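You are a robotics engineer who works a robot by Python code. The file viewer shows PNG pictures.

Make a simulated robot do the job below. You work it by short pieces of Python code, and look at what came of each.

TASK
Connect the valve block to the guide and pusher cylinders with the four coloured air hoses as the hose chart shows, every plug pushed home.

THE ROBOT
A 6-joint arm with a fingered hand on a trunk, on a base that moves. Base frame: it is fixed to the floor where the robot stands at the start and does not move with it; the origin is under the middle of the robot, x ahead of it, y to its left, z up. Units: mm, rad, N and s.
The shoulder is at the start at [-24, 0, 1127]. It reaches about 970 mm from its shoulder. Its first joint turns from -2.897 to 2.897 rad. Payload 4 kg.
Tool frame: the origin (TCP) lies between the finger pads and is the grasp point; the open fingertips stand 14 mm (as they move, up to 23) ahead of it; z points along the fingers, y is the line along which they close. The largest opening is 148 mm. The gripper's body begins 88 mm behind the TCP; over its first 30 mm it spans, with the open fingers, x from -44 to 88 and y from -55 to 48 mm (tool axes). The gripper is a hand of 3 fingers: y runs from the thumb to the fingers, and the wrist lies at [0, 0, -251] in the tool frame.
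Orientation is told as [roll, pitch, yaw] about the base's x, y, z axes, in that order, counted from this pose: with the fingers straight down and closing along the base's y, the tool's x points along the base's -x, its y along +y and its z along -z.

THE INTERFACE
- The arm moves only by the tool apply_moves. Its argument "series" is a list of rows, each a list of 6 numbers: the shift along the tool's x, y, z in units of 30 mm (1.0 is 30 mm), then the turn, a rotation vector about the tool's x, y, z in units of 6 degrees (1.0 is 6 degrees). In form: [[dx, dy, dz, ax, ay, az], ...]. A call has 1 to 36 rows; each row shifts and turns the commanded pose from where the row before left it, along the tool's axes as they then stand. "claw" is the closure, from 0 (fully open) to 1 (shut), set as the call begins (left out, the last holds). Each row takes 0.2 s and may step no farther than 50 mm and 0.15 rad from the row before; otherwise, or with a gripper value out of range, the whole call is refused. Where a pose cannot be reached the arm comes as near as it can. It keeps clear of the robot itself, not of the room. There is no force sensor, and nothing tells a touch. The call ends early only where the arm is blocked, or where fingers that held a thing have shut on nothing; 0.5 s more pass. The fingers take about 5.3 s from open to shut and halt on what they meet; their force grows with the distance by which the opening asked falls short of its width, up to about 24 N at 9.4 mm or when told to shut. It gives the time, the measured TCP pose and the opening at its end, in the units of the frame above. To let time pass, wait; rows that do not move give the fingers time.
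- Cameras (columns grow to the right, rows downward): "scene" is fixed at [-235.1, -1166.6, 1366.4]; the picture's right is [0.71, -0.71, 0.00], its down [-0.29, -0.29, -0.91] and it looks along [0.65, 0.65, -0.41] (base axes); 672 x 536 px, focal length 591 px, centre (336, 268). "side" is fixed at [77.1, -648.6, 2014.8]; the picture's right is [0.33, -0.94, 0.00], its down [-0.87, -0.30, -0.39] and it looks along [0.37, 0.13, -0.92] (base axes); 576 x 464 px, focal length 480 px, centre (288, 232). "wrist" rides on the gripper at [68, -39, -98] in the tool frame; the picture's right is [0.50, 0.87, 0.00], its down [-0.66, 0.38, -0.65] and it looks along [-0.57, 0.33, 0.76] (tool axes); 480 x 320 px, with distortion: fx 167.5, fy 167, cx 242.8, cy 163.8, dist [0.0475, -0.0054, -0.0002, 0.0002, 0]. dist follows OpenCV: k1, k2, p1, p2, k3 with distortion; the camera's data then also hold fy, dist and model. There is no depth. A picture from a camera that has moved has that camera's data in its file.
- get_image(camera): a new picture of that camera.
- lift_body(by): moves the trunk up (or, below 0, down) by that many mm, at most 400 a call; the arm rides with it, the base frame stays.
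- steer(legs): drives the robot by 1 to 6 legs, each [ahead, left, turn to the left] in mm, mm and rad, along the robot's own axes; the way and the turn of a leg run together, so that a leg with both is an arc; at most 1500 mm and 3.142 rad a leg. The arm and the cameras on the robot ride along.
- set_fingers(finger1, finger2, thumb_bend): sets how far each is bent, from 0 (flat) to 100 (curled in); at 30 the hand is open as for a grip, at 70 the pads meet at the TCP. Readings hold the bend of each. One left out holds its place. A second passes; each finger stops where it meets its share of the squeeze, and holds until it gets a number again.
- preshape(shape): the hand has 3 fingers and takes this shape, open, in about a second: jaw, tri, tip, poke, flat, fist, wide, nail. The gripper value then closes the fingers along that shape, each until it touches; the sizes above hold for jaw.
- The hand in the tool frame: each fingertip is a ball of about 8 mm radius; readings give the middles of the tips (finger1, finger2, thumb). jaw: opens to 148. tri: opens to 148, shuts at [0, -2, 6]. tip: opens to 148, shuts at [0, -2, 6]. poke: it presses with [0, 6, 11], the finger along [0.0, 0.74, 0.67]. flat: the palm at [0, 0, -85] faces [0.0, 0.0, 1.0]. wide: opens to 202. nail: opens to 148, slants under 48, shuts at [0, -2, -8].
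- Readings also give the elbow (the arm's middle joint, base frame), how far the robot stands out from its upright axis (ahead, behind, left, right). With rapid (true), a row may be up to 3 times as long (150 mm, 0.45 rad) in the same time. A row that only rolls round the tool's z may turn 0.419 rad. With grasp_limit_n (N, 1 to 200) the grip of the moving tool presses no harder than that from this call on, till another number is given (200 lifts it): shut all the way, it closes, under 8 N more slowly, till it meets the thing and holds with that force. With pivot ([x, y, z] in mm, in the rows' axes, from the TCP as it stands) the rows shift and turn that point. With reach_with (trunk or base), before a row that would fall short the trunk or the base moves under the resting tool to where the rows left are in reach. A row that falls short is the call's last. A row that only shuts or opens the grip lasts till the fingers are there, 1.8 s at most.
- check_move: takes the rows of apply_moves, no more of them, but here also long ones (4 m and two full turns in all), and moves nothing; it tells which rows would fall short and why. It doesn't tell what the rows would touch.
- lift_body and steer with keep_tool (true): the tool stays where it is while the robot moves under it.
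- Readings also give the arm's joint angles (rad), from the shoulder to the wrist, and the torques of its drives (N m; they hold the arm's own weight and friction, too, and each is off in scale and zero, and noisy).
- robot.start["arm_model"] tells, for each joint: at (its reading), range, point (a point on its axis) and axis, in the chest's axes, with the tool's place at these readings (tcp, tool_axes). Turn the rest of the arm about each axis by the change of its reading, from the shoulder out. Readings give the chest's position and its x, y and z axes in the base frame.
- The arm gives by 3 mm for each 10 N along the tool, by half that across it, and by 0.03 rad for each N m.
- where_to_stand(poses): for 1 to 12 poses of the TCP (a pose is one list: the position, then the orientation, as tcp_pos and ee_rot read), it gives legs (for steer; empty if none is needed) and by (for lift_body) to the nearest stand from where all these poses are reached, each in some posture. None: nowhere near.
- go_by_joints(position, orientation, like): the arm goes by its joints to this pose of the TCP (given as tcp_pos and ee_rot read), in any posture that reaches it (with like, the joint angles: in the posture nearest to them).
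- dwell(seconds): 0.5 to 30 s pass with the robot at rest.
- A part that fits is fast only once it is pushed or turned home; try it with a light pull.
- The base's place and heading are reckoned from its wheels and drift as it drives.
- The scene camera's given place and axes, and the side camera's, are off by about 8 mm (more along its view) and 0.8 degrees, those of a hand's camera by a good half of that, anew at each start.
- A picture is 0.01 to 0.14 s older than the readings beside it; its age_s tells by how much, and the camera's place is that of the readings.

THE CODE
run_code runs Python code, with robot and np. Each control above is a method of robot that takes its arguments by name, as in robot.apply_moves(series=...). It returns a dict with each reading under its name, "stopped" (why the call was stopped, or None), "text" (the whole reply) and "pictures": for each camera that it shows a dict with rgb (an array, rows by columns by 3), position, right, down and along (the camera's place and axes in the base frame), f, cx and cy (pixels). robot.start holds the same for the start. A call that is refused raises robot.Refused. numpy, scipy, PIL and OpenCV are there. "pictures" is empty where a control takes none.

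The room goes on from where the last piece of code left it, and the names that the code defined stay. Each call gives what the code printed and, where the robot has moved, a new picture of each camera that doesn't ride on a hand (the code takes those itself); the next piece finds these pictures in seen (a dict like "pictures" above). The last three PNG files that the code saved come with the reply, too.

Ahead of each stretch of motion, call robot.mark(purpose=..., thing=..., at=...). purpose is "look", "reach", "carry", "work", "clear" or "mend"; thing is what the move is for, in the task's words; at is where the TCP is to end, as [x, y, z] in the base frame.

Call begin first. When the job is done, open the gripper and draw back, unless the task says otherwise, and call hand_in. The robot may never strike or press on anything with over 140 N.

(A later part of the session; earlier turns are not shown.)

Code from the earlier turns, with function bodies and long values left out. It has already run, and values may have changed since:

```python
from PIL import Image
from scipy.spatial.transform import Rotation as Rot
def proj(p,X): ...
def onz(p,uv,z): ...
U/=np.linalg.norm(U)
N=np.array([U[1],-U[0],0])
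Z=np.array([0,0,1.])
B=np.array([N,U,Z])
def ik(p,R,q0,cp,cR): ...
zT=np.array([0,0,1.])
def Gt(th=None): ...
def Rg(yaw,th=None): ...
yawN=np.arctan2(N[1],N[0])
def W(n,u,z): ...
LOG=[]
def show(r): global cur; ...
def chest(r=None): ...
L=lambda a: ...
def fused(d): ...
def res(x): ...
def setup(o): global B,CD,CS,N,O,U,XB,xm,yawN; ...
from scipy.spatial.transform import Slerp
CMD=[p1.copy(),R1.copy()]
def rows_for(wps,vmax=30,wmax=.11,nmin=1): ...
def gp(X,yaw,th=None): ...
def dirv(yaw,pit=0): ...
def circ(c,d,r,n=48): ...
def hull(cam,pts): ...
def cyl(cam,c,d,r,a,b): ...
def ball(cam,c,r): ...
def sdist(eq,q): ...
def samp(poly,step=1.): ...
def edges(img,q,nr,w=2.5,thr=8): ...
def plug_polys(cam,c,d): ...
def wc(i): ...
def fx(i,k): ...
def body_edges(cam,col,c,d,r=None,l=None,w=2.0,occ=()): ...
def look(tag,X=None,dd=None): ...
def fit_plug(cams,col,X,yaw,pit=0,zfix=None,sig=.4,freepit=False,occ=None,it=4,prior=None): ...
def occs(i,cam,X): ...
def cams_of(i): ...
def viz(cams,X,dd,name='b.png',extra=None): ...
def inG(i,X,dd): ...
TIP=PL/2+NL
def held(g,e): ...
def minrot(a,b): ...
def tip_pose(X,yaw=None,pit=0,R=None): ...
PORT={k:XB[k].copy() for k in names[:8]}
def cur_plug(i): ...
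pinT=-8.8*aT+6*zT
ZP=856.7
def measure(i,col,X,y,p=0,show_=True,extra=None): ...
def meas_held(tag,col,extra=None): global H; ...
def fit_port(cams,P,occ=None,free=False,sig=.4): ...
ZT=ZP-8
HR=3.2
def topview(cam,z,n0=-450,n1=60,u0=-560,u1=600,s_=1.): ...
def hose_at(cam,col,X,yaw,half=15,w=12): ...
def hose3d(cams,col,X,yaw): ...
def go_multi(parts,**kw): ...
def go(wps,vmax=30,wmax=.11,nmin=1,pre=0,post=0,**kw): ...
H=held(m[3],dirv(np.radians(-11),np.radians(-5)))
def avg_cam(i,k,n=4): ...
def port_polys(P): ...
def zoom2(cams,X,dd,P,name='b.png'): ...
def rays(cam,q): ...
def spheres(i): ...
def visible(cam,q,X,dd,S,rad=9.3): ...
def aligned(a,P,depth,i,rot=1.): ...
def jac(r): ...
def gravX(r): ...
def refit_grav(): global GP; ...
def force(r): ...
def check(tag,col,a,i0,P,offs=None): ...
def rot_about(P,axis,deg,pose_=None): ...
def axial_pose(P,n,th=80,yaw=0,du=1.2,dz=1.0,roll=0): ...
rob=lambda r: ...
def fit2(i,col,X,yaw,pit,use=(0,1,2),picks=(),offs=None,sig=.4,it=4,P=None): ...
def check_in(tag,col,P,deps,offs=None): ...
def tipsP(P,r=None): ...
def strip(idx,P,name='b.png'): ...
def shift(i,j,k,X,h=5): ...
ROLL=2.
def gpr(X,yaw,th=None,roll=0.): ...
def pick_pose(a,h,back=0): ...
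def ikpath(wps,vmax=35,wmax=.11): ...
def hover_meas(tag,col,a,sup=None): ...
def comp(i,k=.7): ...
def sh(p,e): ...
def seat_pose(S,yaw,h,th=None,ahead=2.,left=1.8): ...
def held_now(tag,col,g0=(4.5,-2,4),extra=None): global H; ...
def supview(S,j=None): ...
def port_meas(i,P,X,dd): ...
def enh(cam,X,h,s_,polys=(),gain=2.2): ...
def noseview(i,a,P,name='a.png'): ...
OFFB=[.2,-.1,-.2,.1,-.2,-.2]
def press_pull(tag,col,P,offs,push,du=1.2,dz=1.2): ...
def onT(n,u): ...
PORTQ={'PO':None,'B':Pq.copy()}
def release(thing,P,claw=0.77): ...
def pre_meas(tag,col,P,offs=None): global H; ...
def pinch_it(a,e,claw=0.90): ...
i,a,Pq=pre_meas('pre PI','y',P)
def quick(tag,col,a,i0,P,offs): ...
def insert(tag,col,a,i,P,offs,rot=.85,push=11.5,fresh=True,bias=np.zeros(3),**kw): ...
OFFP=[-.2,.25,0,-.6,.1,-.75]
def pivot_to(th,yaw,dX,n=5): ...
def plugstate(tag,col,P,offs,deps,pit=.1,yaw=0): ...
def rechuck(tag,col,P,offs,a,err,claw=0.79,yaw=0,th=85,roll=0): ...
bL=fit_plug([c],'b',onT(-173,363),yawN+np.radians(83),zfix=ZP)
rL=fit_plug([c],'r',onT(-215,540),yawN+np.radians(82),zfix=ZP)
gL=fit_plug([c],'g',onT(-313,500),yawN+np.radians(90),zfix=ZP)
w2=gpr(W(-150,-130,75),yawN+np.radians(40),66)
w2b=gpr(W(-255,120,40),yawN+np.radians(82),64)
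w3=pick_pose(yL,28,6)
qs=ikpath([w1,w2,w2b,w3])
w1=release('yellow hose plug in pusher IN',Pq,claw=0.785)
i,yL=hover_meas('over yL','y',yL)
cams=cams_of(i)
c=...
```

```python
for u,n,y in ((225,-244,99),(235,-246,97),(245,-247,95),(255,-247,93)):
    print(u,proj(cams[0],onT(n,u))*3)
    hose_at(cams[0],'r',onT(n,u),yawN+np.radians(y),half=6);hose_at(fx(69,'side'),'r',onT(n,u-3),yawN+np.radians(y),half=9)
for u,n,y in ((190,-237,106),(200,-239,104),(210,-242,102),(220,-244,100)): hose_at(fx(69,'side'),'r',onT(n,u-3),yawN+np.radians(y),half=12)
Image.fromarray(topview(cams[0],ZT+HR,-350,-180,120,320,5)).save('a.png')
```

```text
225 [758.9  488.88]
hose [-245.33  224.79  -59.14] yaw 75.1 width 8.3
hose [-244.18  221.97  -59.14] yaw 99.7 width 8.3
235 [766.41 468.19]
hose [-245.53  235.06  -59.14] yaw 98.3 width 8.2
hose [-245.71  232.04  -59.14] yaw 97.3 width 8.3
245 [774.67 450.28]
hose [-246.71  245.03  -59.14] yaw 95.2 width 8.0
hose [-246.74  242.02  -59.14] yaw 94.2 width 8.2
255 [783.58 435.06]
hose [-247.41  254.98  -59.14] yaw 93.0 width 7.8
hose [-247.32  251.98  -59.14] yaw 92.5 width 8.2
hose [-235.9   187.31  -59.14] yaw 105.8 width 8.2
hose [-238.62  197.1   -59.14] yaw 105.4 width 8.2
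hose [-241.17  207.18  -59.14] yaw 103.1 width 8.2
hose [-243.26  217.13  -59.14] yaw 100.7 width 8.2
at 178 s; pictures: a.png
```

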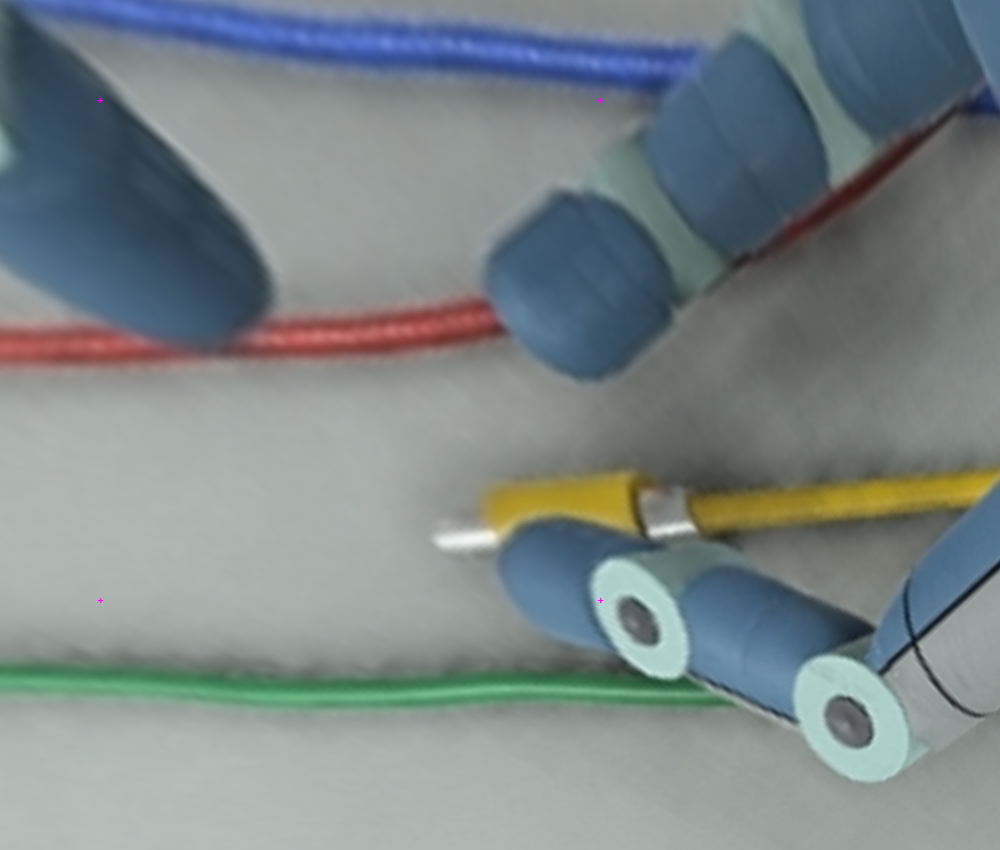

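```python
def seat_pose(S,yaw,h,th=None,ahead=2.,left=1.8,roll=None):
    d=dirv(yaw);X=np.array([S[0],S[1],ZP+h])-ahead*d+left*np.cross(Z,d);return gpr(X,yaw,th,ROLL if roll is None else roll)
BACK=5.
e=comp(i);S=onT(-240.6,208);ys=yawN+np.radians(74)
ikpath([pick_pose(yL,5.5),seat_pose(S,ys,14,55),seat_pose(S,ys,0,55)])
lat=pinch_it(yL,e,0.895)
robot.mark(purpose='carry',thing='yellow hose, free plug',at=L(seat_pose(S,ys,0,55)[0]))
mid=[gpr(yL[0]-BACK*dirv(yL[1])+10*N+13*Z,yL[1]-.05,62,ROLL)]
go_multi([(mid+[sh(seat_pose(S,ys,14,55,1.,-lat,3.5),e)],30,.115,4),([sh(seat_pose(S,ys,-1.8,55,1.,-lat,3.5),e)],30,.11,3)]);print(force(cur))
def held_now2(tag,col,g0=(5,-.5,3.5)):
    global H
    i=look(tag);T,R=fused(LOG[i]);X=T+R@(pinT+Gt()@np.array(g0));d=R@Gt()[:,0];cams=cams_of(i)
    m=fit_plug(cams,col,X,np.arctan2(d[1],d[0]),np.arcsin(d[2])*.5,freepit=True,occ=[occs(i,c,X) for c in cams])
    a=fit2(i,col,*m);dd=dirv(a[1],a[2]);g,e_=inG(i,a[0],dd);H=held(g,e_)
    tp=T+np.array(cur['fingertips'])@R.T;v=tp-a[0];l=np.cross(Z,dd);l/=np.linalg.norm(l);print('tips along,left,up',(v@np.array([dd,l,np.cross(dd,l)]).T).round(1).tolist(),'z-ZP',(tp[:,2]-ZP).round(1),round(a[0][2]-ZP,1))
    viz(cams,a[0],dd);return i,a
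i,a=held_now2('on hose','y')
```

```text
rows 7 err 0.0 min [ 0.07  0.74  0.    1.76 -1.97 -1.26  1.46] max [ 0.15  0.88  0.    1.94 -1.6  -0.94  1.51] step [0.02 0.04 0.   0.05 0.09 0.08 0.03]
t 179.0 tcp [420.5, -237.7, 873.9] [0.766, 0.92, -0.969] stop None 
 bend [61.0, 62.0, 61.0] [[21.1, 12.1, 5.4], [-20.7, 11.8, 5.3], [-0.3, -23.8, 5.2]] 
 q [0.138, 0.892, 0.0, 1.74, -1.974, -1.262, 1.464] tq [-0.1, -20.51, 0.29, -3.54, 0.35, -1.0, 0.1]
 rows 4 w 33.9 err(bench) [ 0.93 -0.25  0.54] [ 0.1  -0.04  0.1 ]
[-0.4   1.19 -1.21]
t 180.4 tcp [420.2, -237.7, 869.0] [0.766, 0.92, -0.969] stop None 
 bend [68.0, 67.0, 65.0] [[11.9, 7.0, 3.6], [-12.0, 10.0, 5.3], [-0.2, -16.4, 5.4]] 
 q [0.138, 0.904, 0.0, 1.731, -1.972, -1.26, 1.461] tq [0.41, -20.95, 0.26, -3.0, 0.22, -0.83, 0.09]
 rows 5 w 18.6 err(bench) [ 0.65 -0.38  1.04] [ 0.1  -0.04  0.1 ]
[-0.65  0.3  -1.68]
tips G [[7.8, -0.1, 21.4], [0.9, -14.7, 3.4], [-0.4, 14.1, 0.6]] lat -1.0787187078897953
t 182.2 tcp [469.9, -240.8, 867.4] [0.554, 0.834, -1.522] stop None 
 bend [67.0, 66.0, 65.0] [[11.9, 7.0, 3.6], [-12.0, 10.0, 5.3], [0.3, -15.2, 5.0]] 
 q [0.065, 0.784, 0.0, 1.901, -1.627, -0.951, 1.525] tq [0.68, -19.12, 0.21, -2.6, 0.08, -0.05, 0.03]
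 rows 8 w 18.1 err(bench) [1.85 0.91 1.55] [0.12 0.15 0.11]
[-0.23 -0.98 -3.95]
snap 71 on hose
fused-cmd [1.41 1.12 1.46] tips G [[7.8, -0.1, 21.4], [0.9, -14.7, 3.4], [-0.3, 13.3, 1.8]]
plug [ 475.4  -235.81  859.79] [-236.5   214.76  -51.25] yaw 79.7531076616002 pit -4.454096472331305 off [ 0.  0.  0. -0.  0. -0.] [33, 0, 0]
fit2 c [-236.47  214.75  -51.26] tip [-231.98  240.81  -53.02] yaw 80.2 pit -3.8 sd [1.19 1.27] off [ 0.04 -0.02  0.    0.    0.   -0.  ] [41, 23, 0, 0] cost 7
in G [ 6.8  -2.05  4.34] yaw 5.9 pit 4.7 tip [33.08  0.65  6.49]
tips along,left,up [[2.5, 0.5, 17.0], [-7.2, -11.9, -1.3], [-5.7, 16.1, -0.8]] z-ZP [19.9  2.2  2.6] 3.1
at 183 s; pictures: scene, side, a.png, b.png
```

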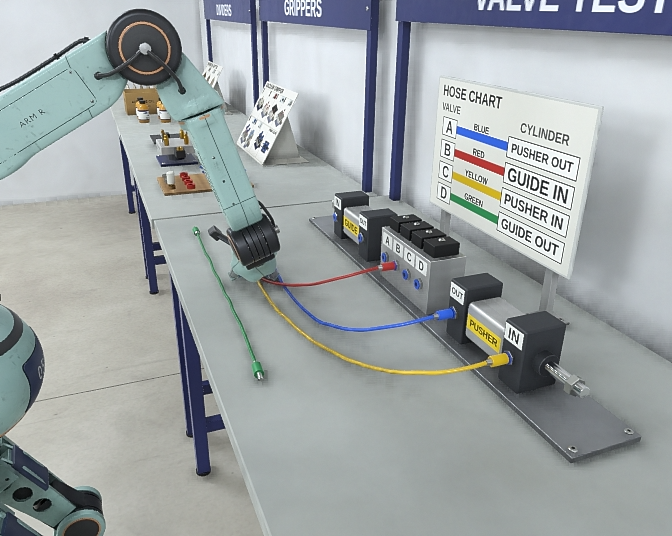

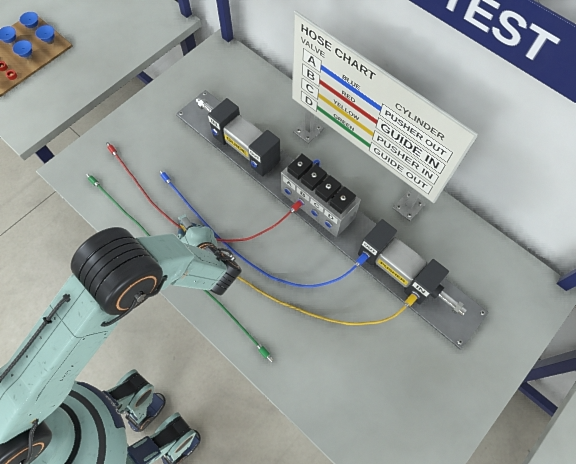

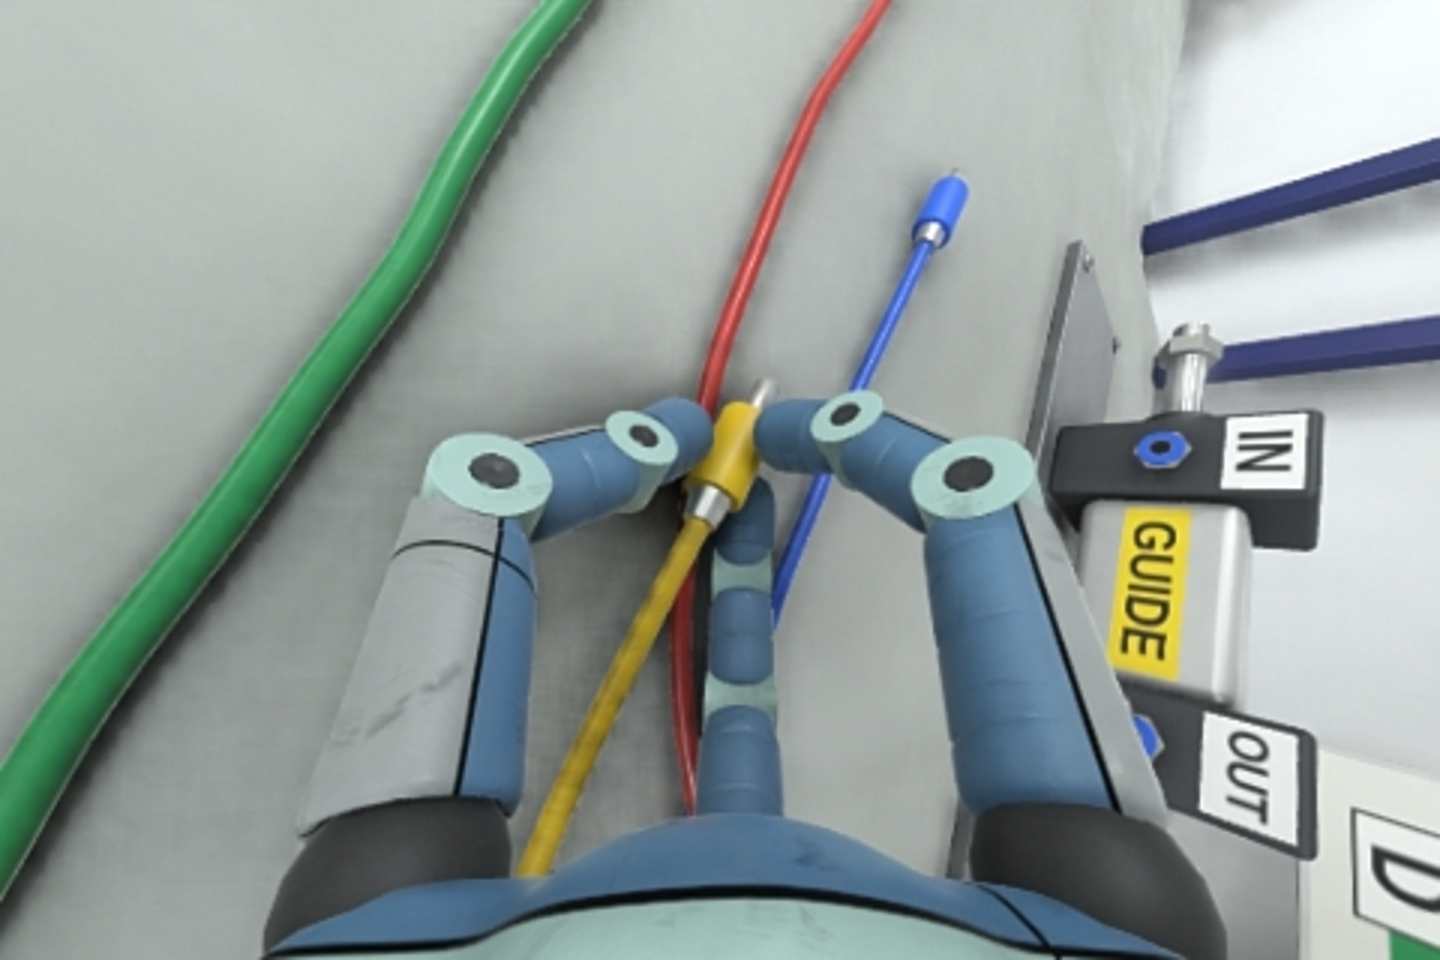

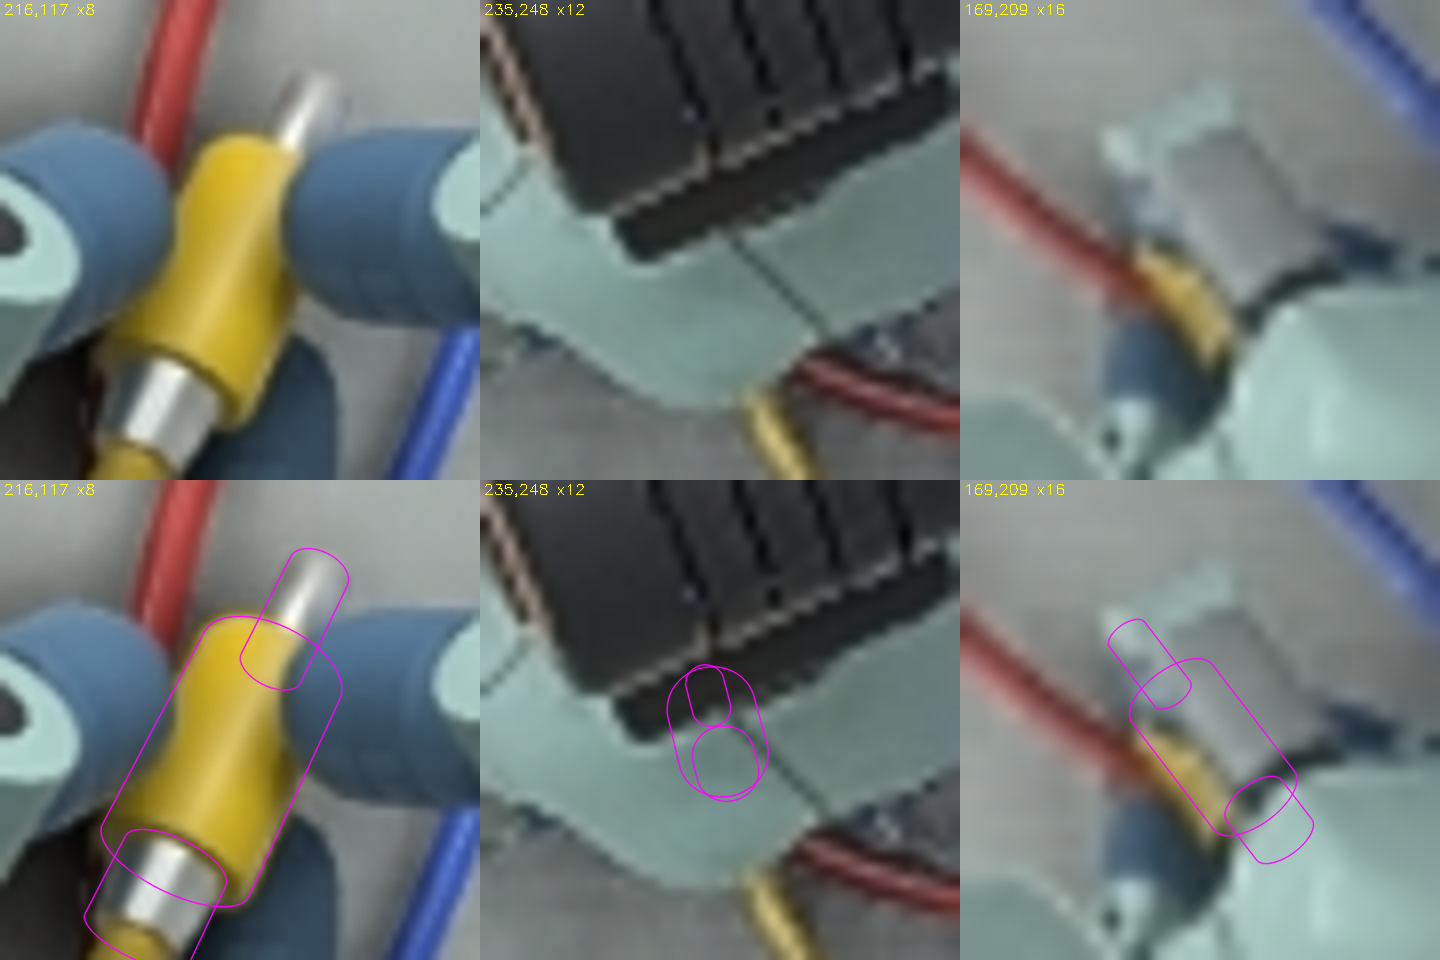

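```python
P=W(-2.1,-23.2,-.4)
H=held(np.array([5,-.8,4.]),dirv(np.radians(3),np.radians(3)));Rf=Rg(yawN-np.radians(3),np.radians(69))
w0=gpr(onT(-236,200)+12*Z,yawN+np.radians(76),63,2);w1=gpr(onT(-222,160)+24*Z,yawN+np.radians(66),76);w2=gpr(onT(-185,90)+40*Z,yawN+np.radians(48),77);w2b=gpr(onT(-125,20)+64*Z,yawN+np.radians(24),77)
w3=tip_pose(P-36*N+3*U+12*Z,R=Rg(yawN+np.radians(3),np.radians(73)));w4=tip_pose(P-8*N+1.5*Z-1.5*U,R=Rf)
ikpath([w0,w1,w2,w2b,w3,w4])
robot.mark(purpose='carry',thing='yellow hose plug to valve C',at=L(w4[0]))
go([w0,w1,w2,w2b,w3,w4],vmax=33,wmax=.11)
i,a,Pq=pre_meas('pre C','y',P,OFFB)
```

```text
rows 19 err 0.0 min [ 0.08  0.79  0.    1.85 -1.62 -1.32  1.08] max [ 0.32  0.9   0.    2.04 -0.06 -0.86  1.49] step [0.04 0.03 0.   0.04 0.14 0.08 0.06]
t 187.1 tcp [557.5, -531.6, 913.4] [0.92, 0.942, -2.598] stop None 
 bend [68.0, 66.0, 66.0] [[11.9, 7.0, 3.6], [-11.6, 8.9, 4.6], [-0.7, -16.2, 6.1]] 
 q [0.098, 0.819, 0.0, 1.847, -0.045, -0.86, 1.077] tq [0.13, -21.75, 0.12, -5.3, 0.16, -1.18, 0.02]
 rows 19 w 16.2 err(bench) [ 1.16  0.64 -1.  ] [-0.06 -0.12 -0.46]
snap 72 pre C
fused-cmd [ 0.97  0.73 -1.72] tips G [[7.8, -0.1, 21.4], [0.1, -13.5, 3.5], [0.1, 13.7, 0.0]]
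plug [ 563.84 -536.34  907.23] [-34.5  -24.69  -3.81] yaw -0.5481178217761635 pit 12.171711806267929 off [-0.01  0.15  0.59  0.05 -1.06 -0.63] [34, 12, 3]
port [ 595.2  -547.64  910.94] [ -1.25 -22.41  -0.1 ] [9.2 4.5 2.3] off [ 0.    0.14  0.05 -0.15 -0.18 -0.37] [(68, 30), (26, 9), (20, 1)]
fit2 c [-34.8  -24.87  -3.91] tip [ -8.88 -25.01   1.59] yaw -0.3 pit 12.0 sd [0.65 0.76] off [-0.09  0.56  0.42  0.17 -0.49 -0.46] [47, 24, 15, 3] cost 11
in G [ 5.65 -1.62  4.32] yaw 3.0 pit 6.8 tip [31.93 -0.25  7.48]
tip-port [-7.63 -2.6   1.69]
at 187 s; pictures: scene, side, a.png, b.png, c.png
```

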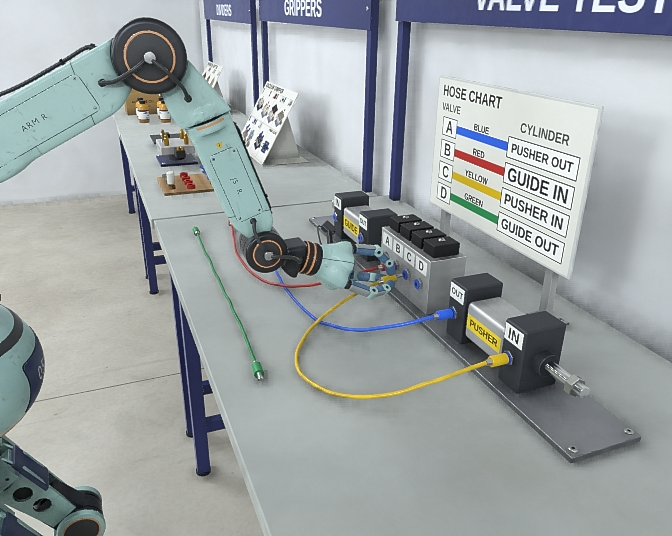

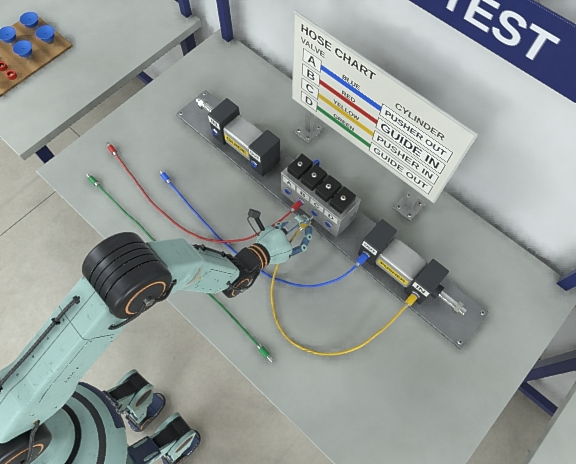

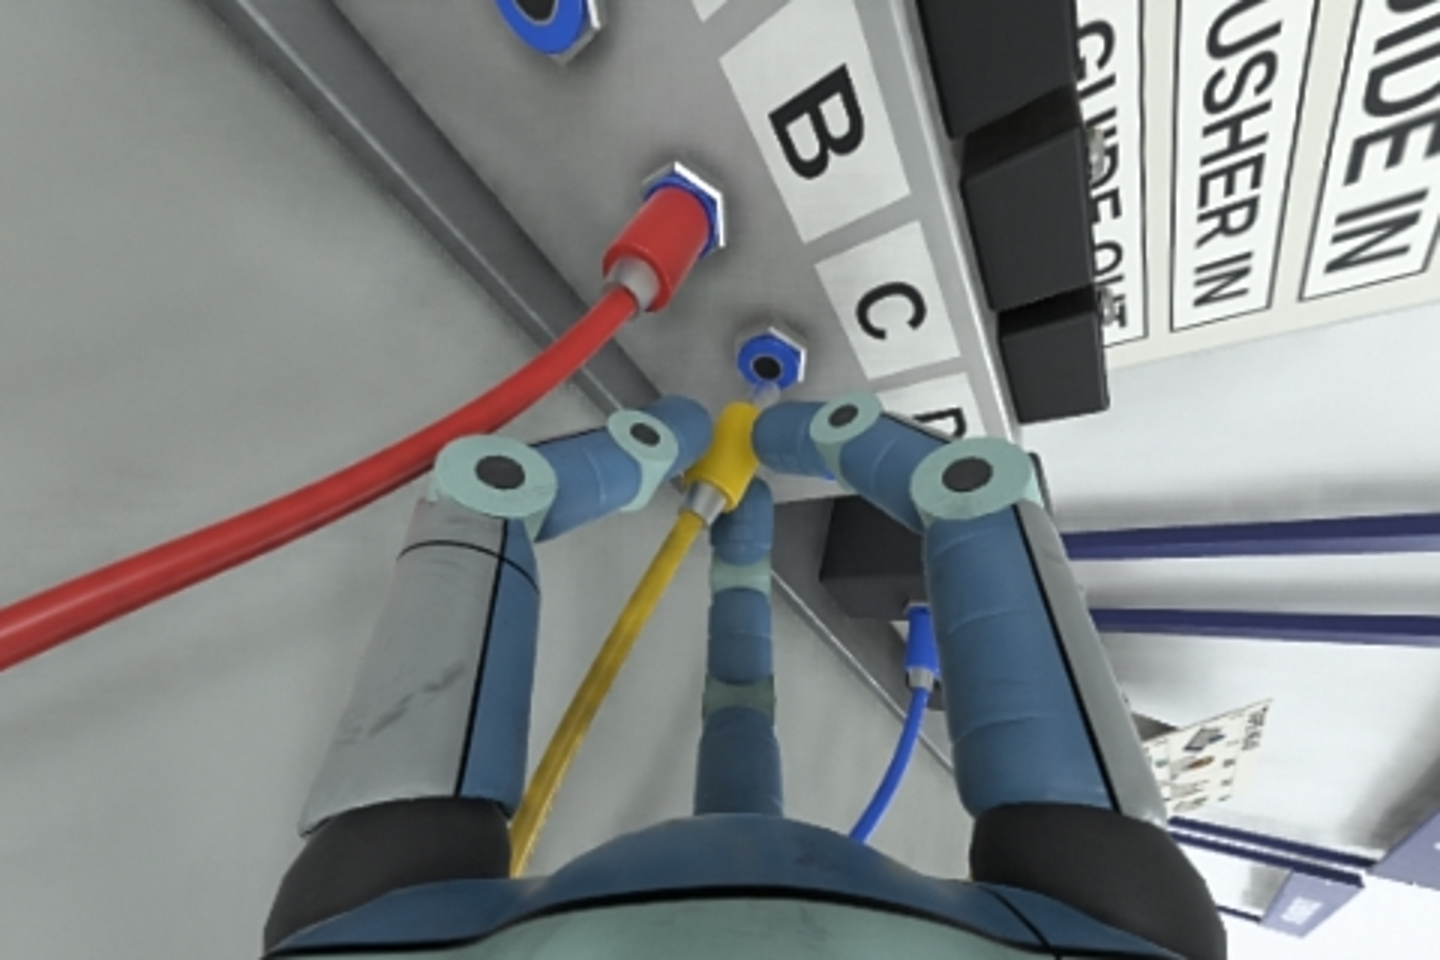

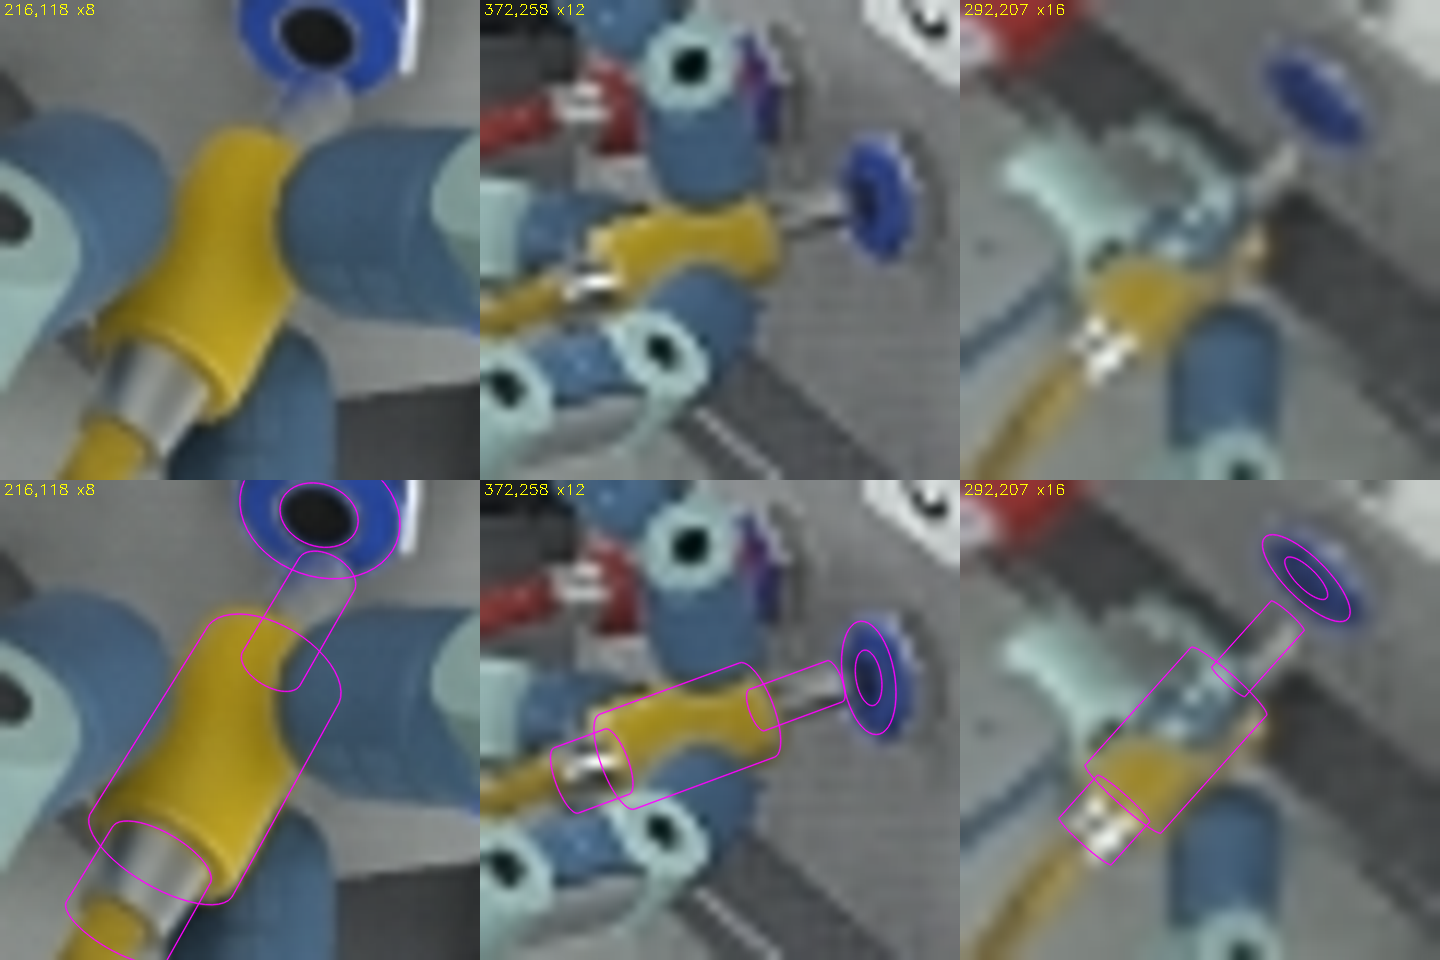

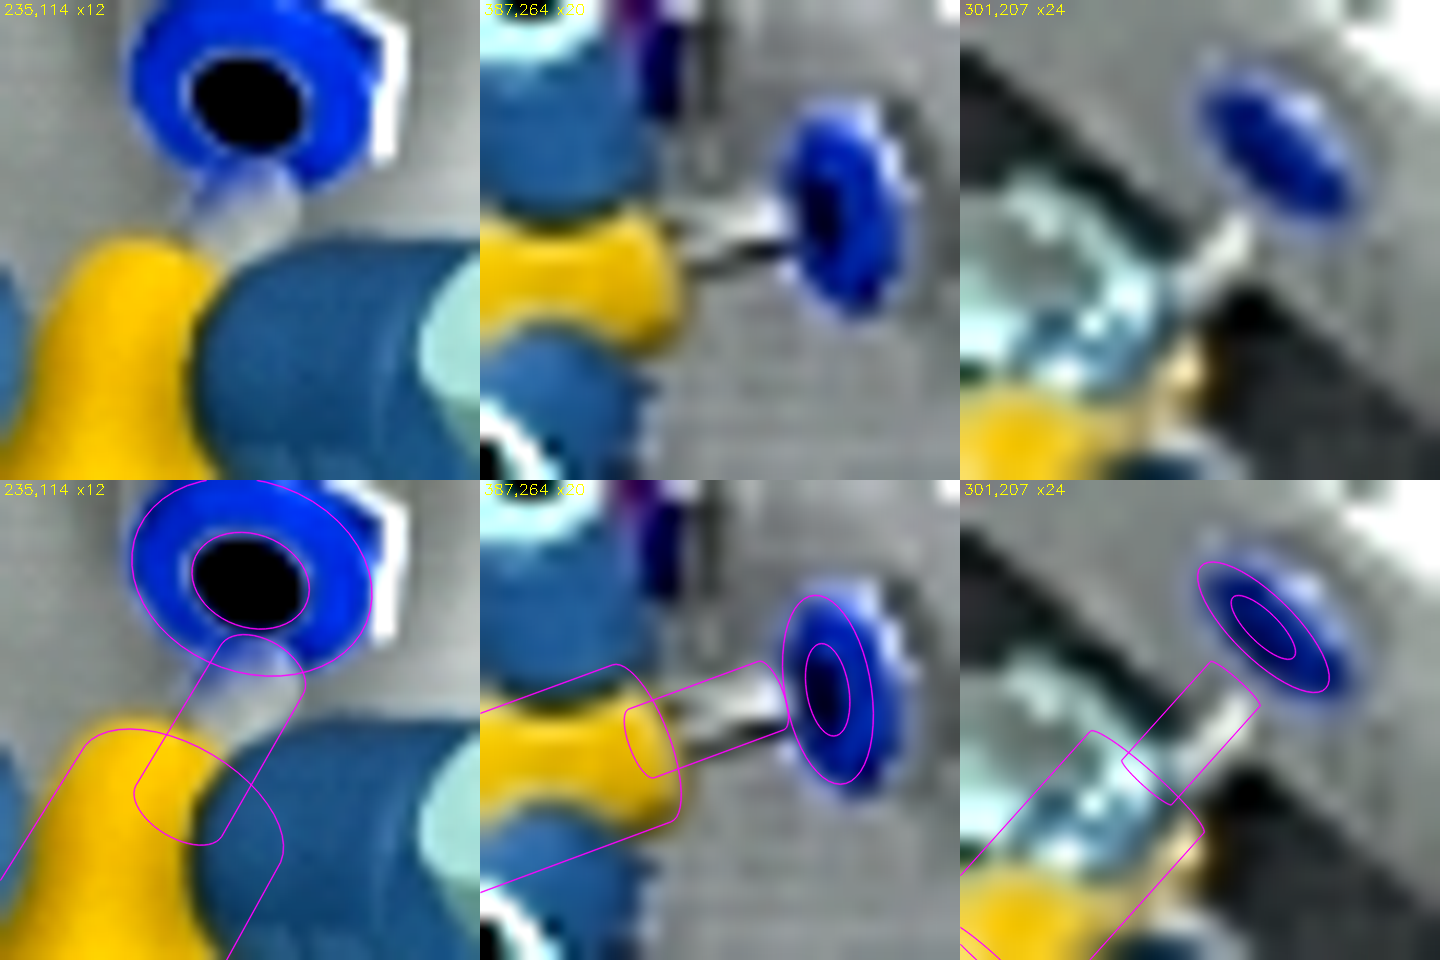

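```python
def aim(a,P,depth,i,dpit=0.,fyaw=.7):
    T,R=fused(LOG[i]);tip=a[0]+TIP*dirv(a[1],a[2]);Q=Rot.from_rotvec(-fyaw*(a[1]-yawN)*Z).as_matrix()@Rot.from_rotvec(np.radians(dpit)*U).as_matrix()
    return CMD[0]+(P+depth*N+Q@(T-tip)-T),Q@CMD[1]
def enter(tag,col,a,i,P,offs,dpit=2.,fyaw=.7,depth=3.2,bias=np.zeros(3)):
    i,a,e=quick('again '+tag,col,a,i,P,offs)
    go([aim(a,P+bias,-1.8,i,dpit,fyaw)],nmin=3)
    if cur['stopped']: return i,a
    i,a,e=quick('mouth '+tag,col,a,i,P,offs);i1,a1=i,a;e=e-B@bias
    if np.hypot(e[1],e[2])<3.5 and -5<e[0]<1.5:
        c=CMD[0]-e[1]*U-e[2]*Z;parts=[([(c+max(0,-1.5-e[0])*N,CMD[1])],30,.11,1),1] if np.hypot(e[1],e[2])>.9 else []
        go_multi(parts+[([(c+(depth-e[0])*N,CMD[1])],30,.11,2)]);tipsP(P)
        i,a,e=quick('in '+tag,col,a,i,P,offs)
    noseview(i1,a1,P,'a.png');viz(cams_of(i),a[0],dirv(a[1],a[2]),extra=port_polys(P));return i,a
OFFC=[0,.25,.15,-.05,-.25,-.4]
robot.mark(purpose='work',thing='yellow hose plug into valve C',at=L(aligned(a,Pq,14,i)[0]))
i,a=enter('C','y',a,i,Pq,OFFC,bias=-.3*Z)
```

```text
snap 73 again C
fit2 c [-34.81 -24.99  -3.93] tip [ -8.89 -25.1    1.59] yaw -0.3 pit 12.0 sd [0.65 0.77] off [-0.02  0.63  0.56  0.14 -0.5  -0.63] [46, 24, 15, 3] cost 10
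in G [ 5.65 -1.73  4.3 ] yaw 3.0 pit 6.9 tip [31.92 -0.35  7.48]
tip-port [-7.64 -2.69  1.69]
t 188.1 tcp [563.6, -531.1, 913.5] [0.87, 0.926, -2.628] stop None 
 bend [67.0, 66.0, 66.0] [[13.0, 7.2, 4.6], [-13.4, 9.5, 5.6], [-0.7, -16.2, 6.1]] 
 q [0.094, 0.808, 0.0, 1.822, -0.051, -0.792, 1.082] tq [0.09, -22.85, 0.25, -5.68, 0.0, -1.31, 0.16]
 rows 3 w 16.1 err(bench) [ 0.68  0.96 -0.08] [ 0.2  -0.2  -0.05]
snap 74 mouth C
fit2 c [-29.65 -22.14  -3.49] tip [ -3.91 -21.65   2.78] yaw 1.1 pit 13.7 sd [0.76 0.87] off [-0.09  0.67  0.33 -0.11 -0.46 -0.57] [46, 21, 16, 5] cost 8
in G [ 5.57 -1.71  3.91] yaw 4.0 pit 10.5 tip [31.56  0.09  8.75]
tip-port [-2.66  0.75  2.89]
t 189.1 tcp [567.5, -535.0, 911.2] [0.867, 0.922, -2.629] stop None 
 bend [67.0, 66.0, 66.0] [[13.0, 7.2, 4.6], [-13.4, 9.5, 5.6], [-0.7, -16.2, 6.1]] 
 q [0.098, 0.822, 0.0, 1.801, -0.056, -0.784, 1.086] tq [0.2, -23.38, 0.22, -6.6, 0.01, -1.45, 0.16]
 rows 4 w 16.1 err(bench) [-0.04 -0.29  0.81] [0.07 0.02 0.03]
  tips [[-20.4, 0.2, 12.1], [-28.7, -14.6, -8.2], [-27.6, 14.0, -10.1]] mean [-25.6  -0.2  -2.1] r [14.9 16.4 16.2] F [ 4.6  0.1 -0.7]
snap 75 in C
fit2 c [-25.31 -23.27  -6.36] tip [  0.12 -22.55   1.04] yaw 1.6 pit 16.2 sd [0.83 0.93] off [-0.06  0.66  0.35 -0.07 -0.48 -0.58] [46, 21, 15, 5] cost 9
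in G [ 4.5  -1.24  4.62] yaw 4.5 pit 13.2 tip [30.22  0.77 10.67]
tip-port [ 1.37 -0.14  1.15]
at 189 s; pictures: scene, side, a.png, b.png
```

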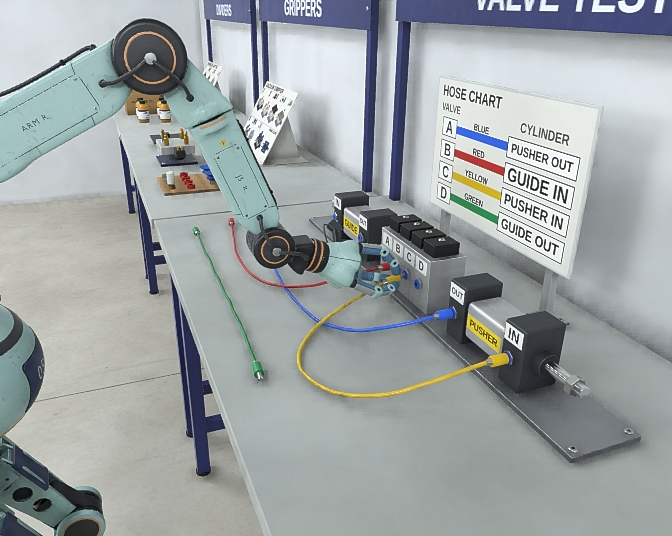

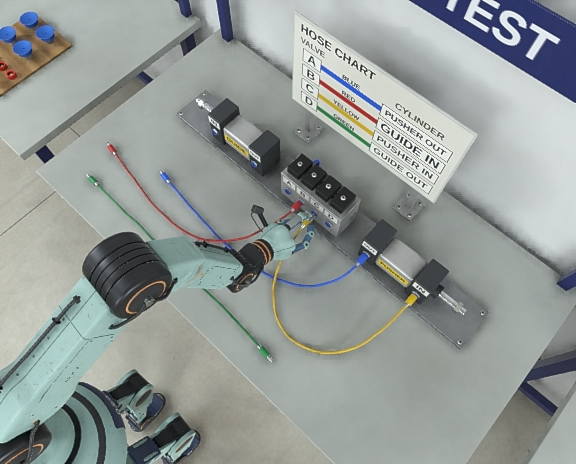

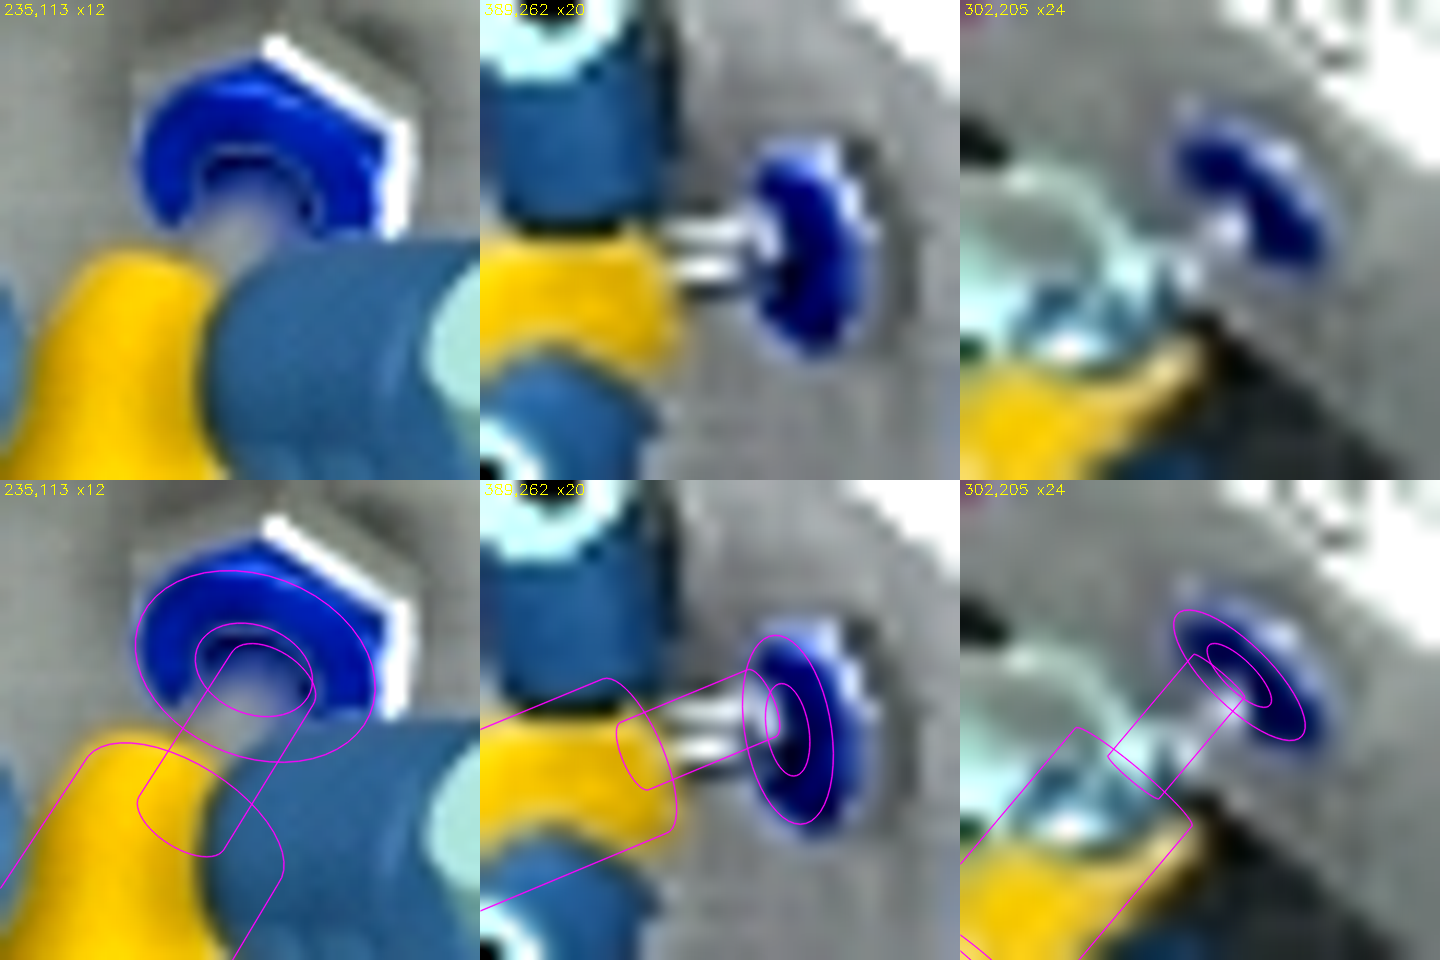

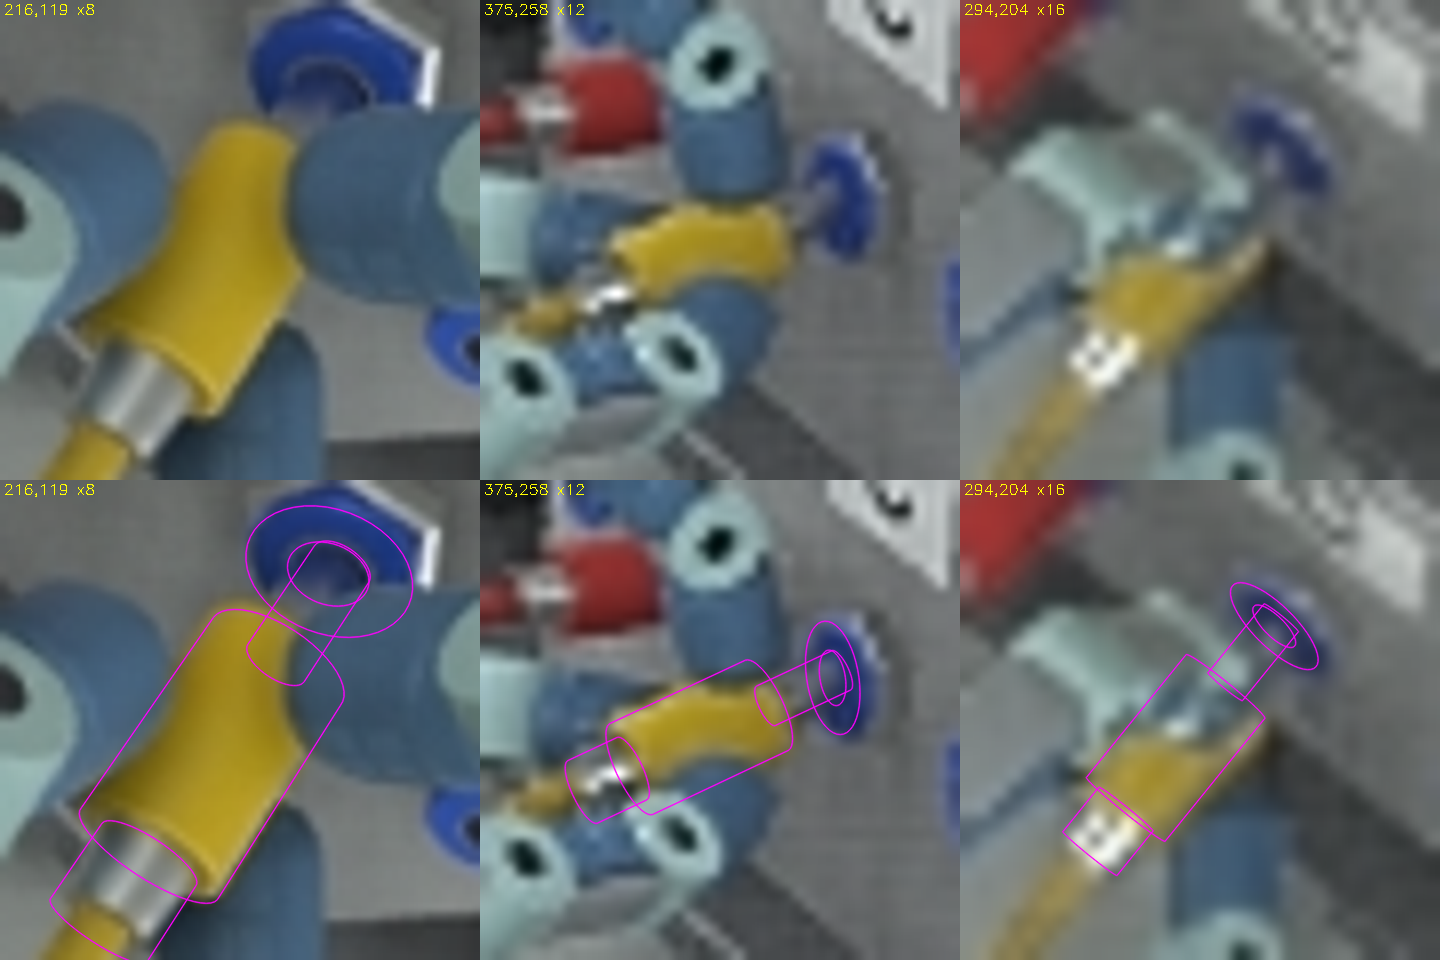

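```python
def level_pivot(a,P,th=84,yaw=None,pit_to=3.,fwd=1.8):
    T,R=fused(LOG[-1]);tp=np.array(cur['fingertips']);m_=(tp[1]+tp[2])/2;M=T+R@m_;dd=dirv(a[1],a[2]);tip=a[0]+TIP*dd;ell=(tip-M)@dd
    dX=-ell*dirv(yawN+.4*(a[1]-yawN),np.radians(pit_to))+ell*dd+fwd*N-.5*((tip-P)@Z)*Z
    if yaw is None: f=CMD[1]@zT;yaw=np.degrees(np.arctan2(f[1],f[0])-yawN)
    X0=CMD[0]+CMD[1]@m_;R1=Rg(yawN+np.radians(yaw),np.radians(th));sl=Slerp([0,1],Rot.from_matrix([CMD[1],R1]));print('dX',B@dX,'yaw',yaw)
    fr=np.array([.03,.1,.22,.4,.6,.8,.94,1]);fp=np.array([.2,.5,.78,.92,1,1,1,1])
    return go_multi([([(X0+p*dX-sl(f).as_matrix()@m_,sl(f).as_matrix())],45,.2,1) for f,p in zip(fr,fp)])
level_pivot(a,Pq);tipsP(Pq)
i,a=plugstate('pivot C','y',Pq,OFFC,(2,))
```

```text
dX [0.58 0.5  6.55] yaw -2.867111987193063
t 191.0 tcp [564.6, -533.4, 917.1] [1.357, 1.039, -2.218] stop None 
 bend [67.0, 66.0, 66.0] [[13.0, 7.2, 4.6], [-12.7, 8.2, 6.2], [0.0, -15.0, 5.8]] 
 q [0.098, 0.955, 0.0, 1.803, -0.042, -1.211, 1.073] tq [-0.15, -22.26, 0.2, -4.29, -0.11, -1.35, -0.02]
 rows 8 w 16.0 err(bench) [-1.26 -0.61  1.26] [0.11 0.17 0.13]
  tips [[-27.6, 0.7, 20.4], [-29.0, -13.0, -1.4], [-28.2, 13.5, -1.9]] mean [-28.2   0.4   5.7] r [14.9 15.1 15. ] F [ 0.3  0.8 -0.3]
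snap 76 pivot C
fused-cmd [-0.89 -0.37  0.55] tips G [[9.1, 0.3, 21.9], [1.0, -13.5, 1.6], [0.4, 13.0, 1.3]]
fit2 c [-25.41 -23.84   0.16] tip [  1.06 -22.58   0.52] yaw 2.7 pit 0.8 sd [0.64 0.63] off [-0.11  0.42  0.63  0.08 -0.38 -0.42] [50, 30, 19, 5] cost 14
in G [ 5.47 -1.93  2.49] yaw 5.9 pit -19.0 tip [30.4   0.65 -6.13]
tip-port [ 2.31 -0.18  0.62]
along [-2.67 -5.03 -2.92] perp [[-0.4, 2.4, 19.5], [0.6, -11.1, -2.3], [-0.7, 15.3, -2.8]]
at 191 s; pictures: scene, side, a.png, b.png
```

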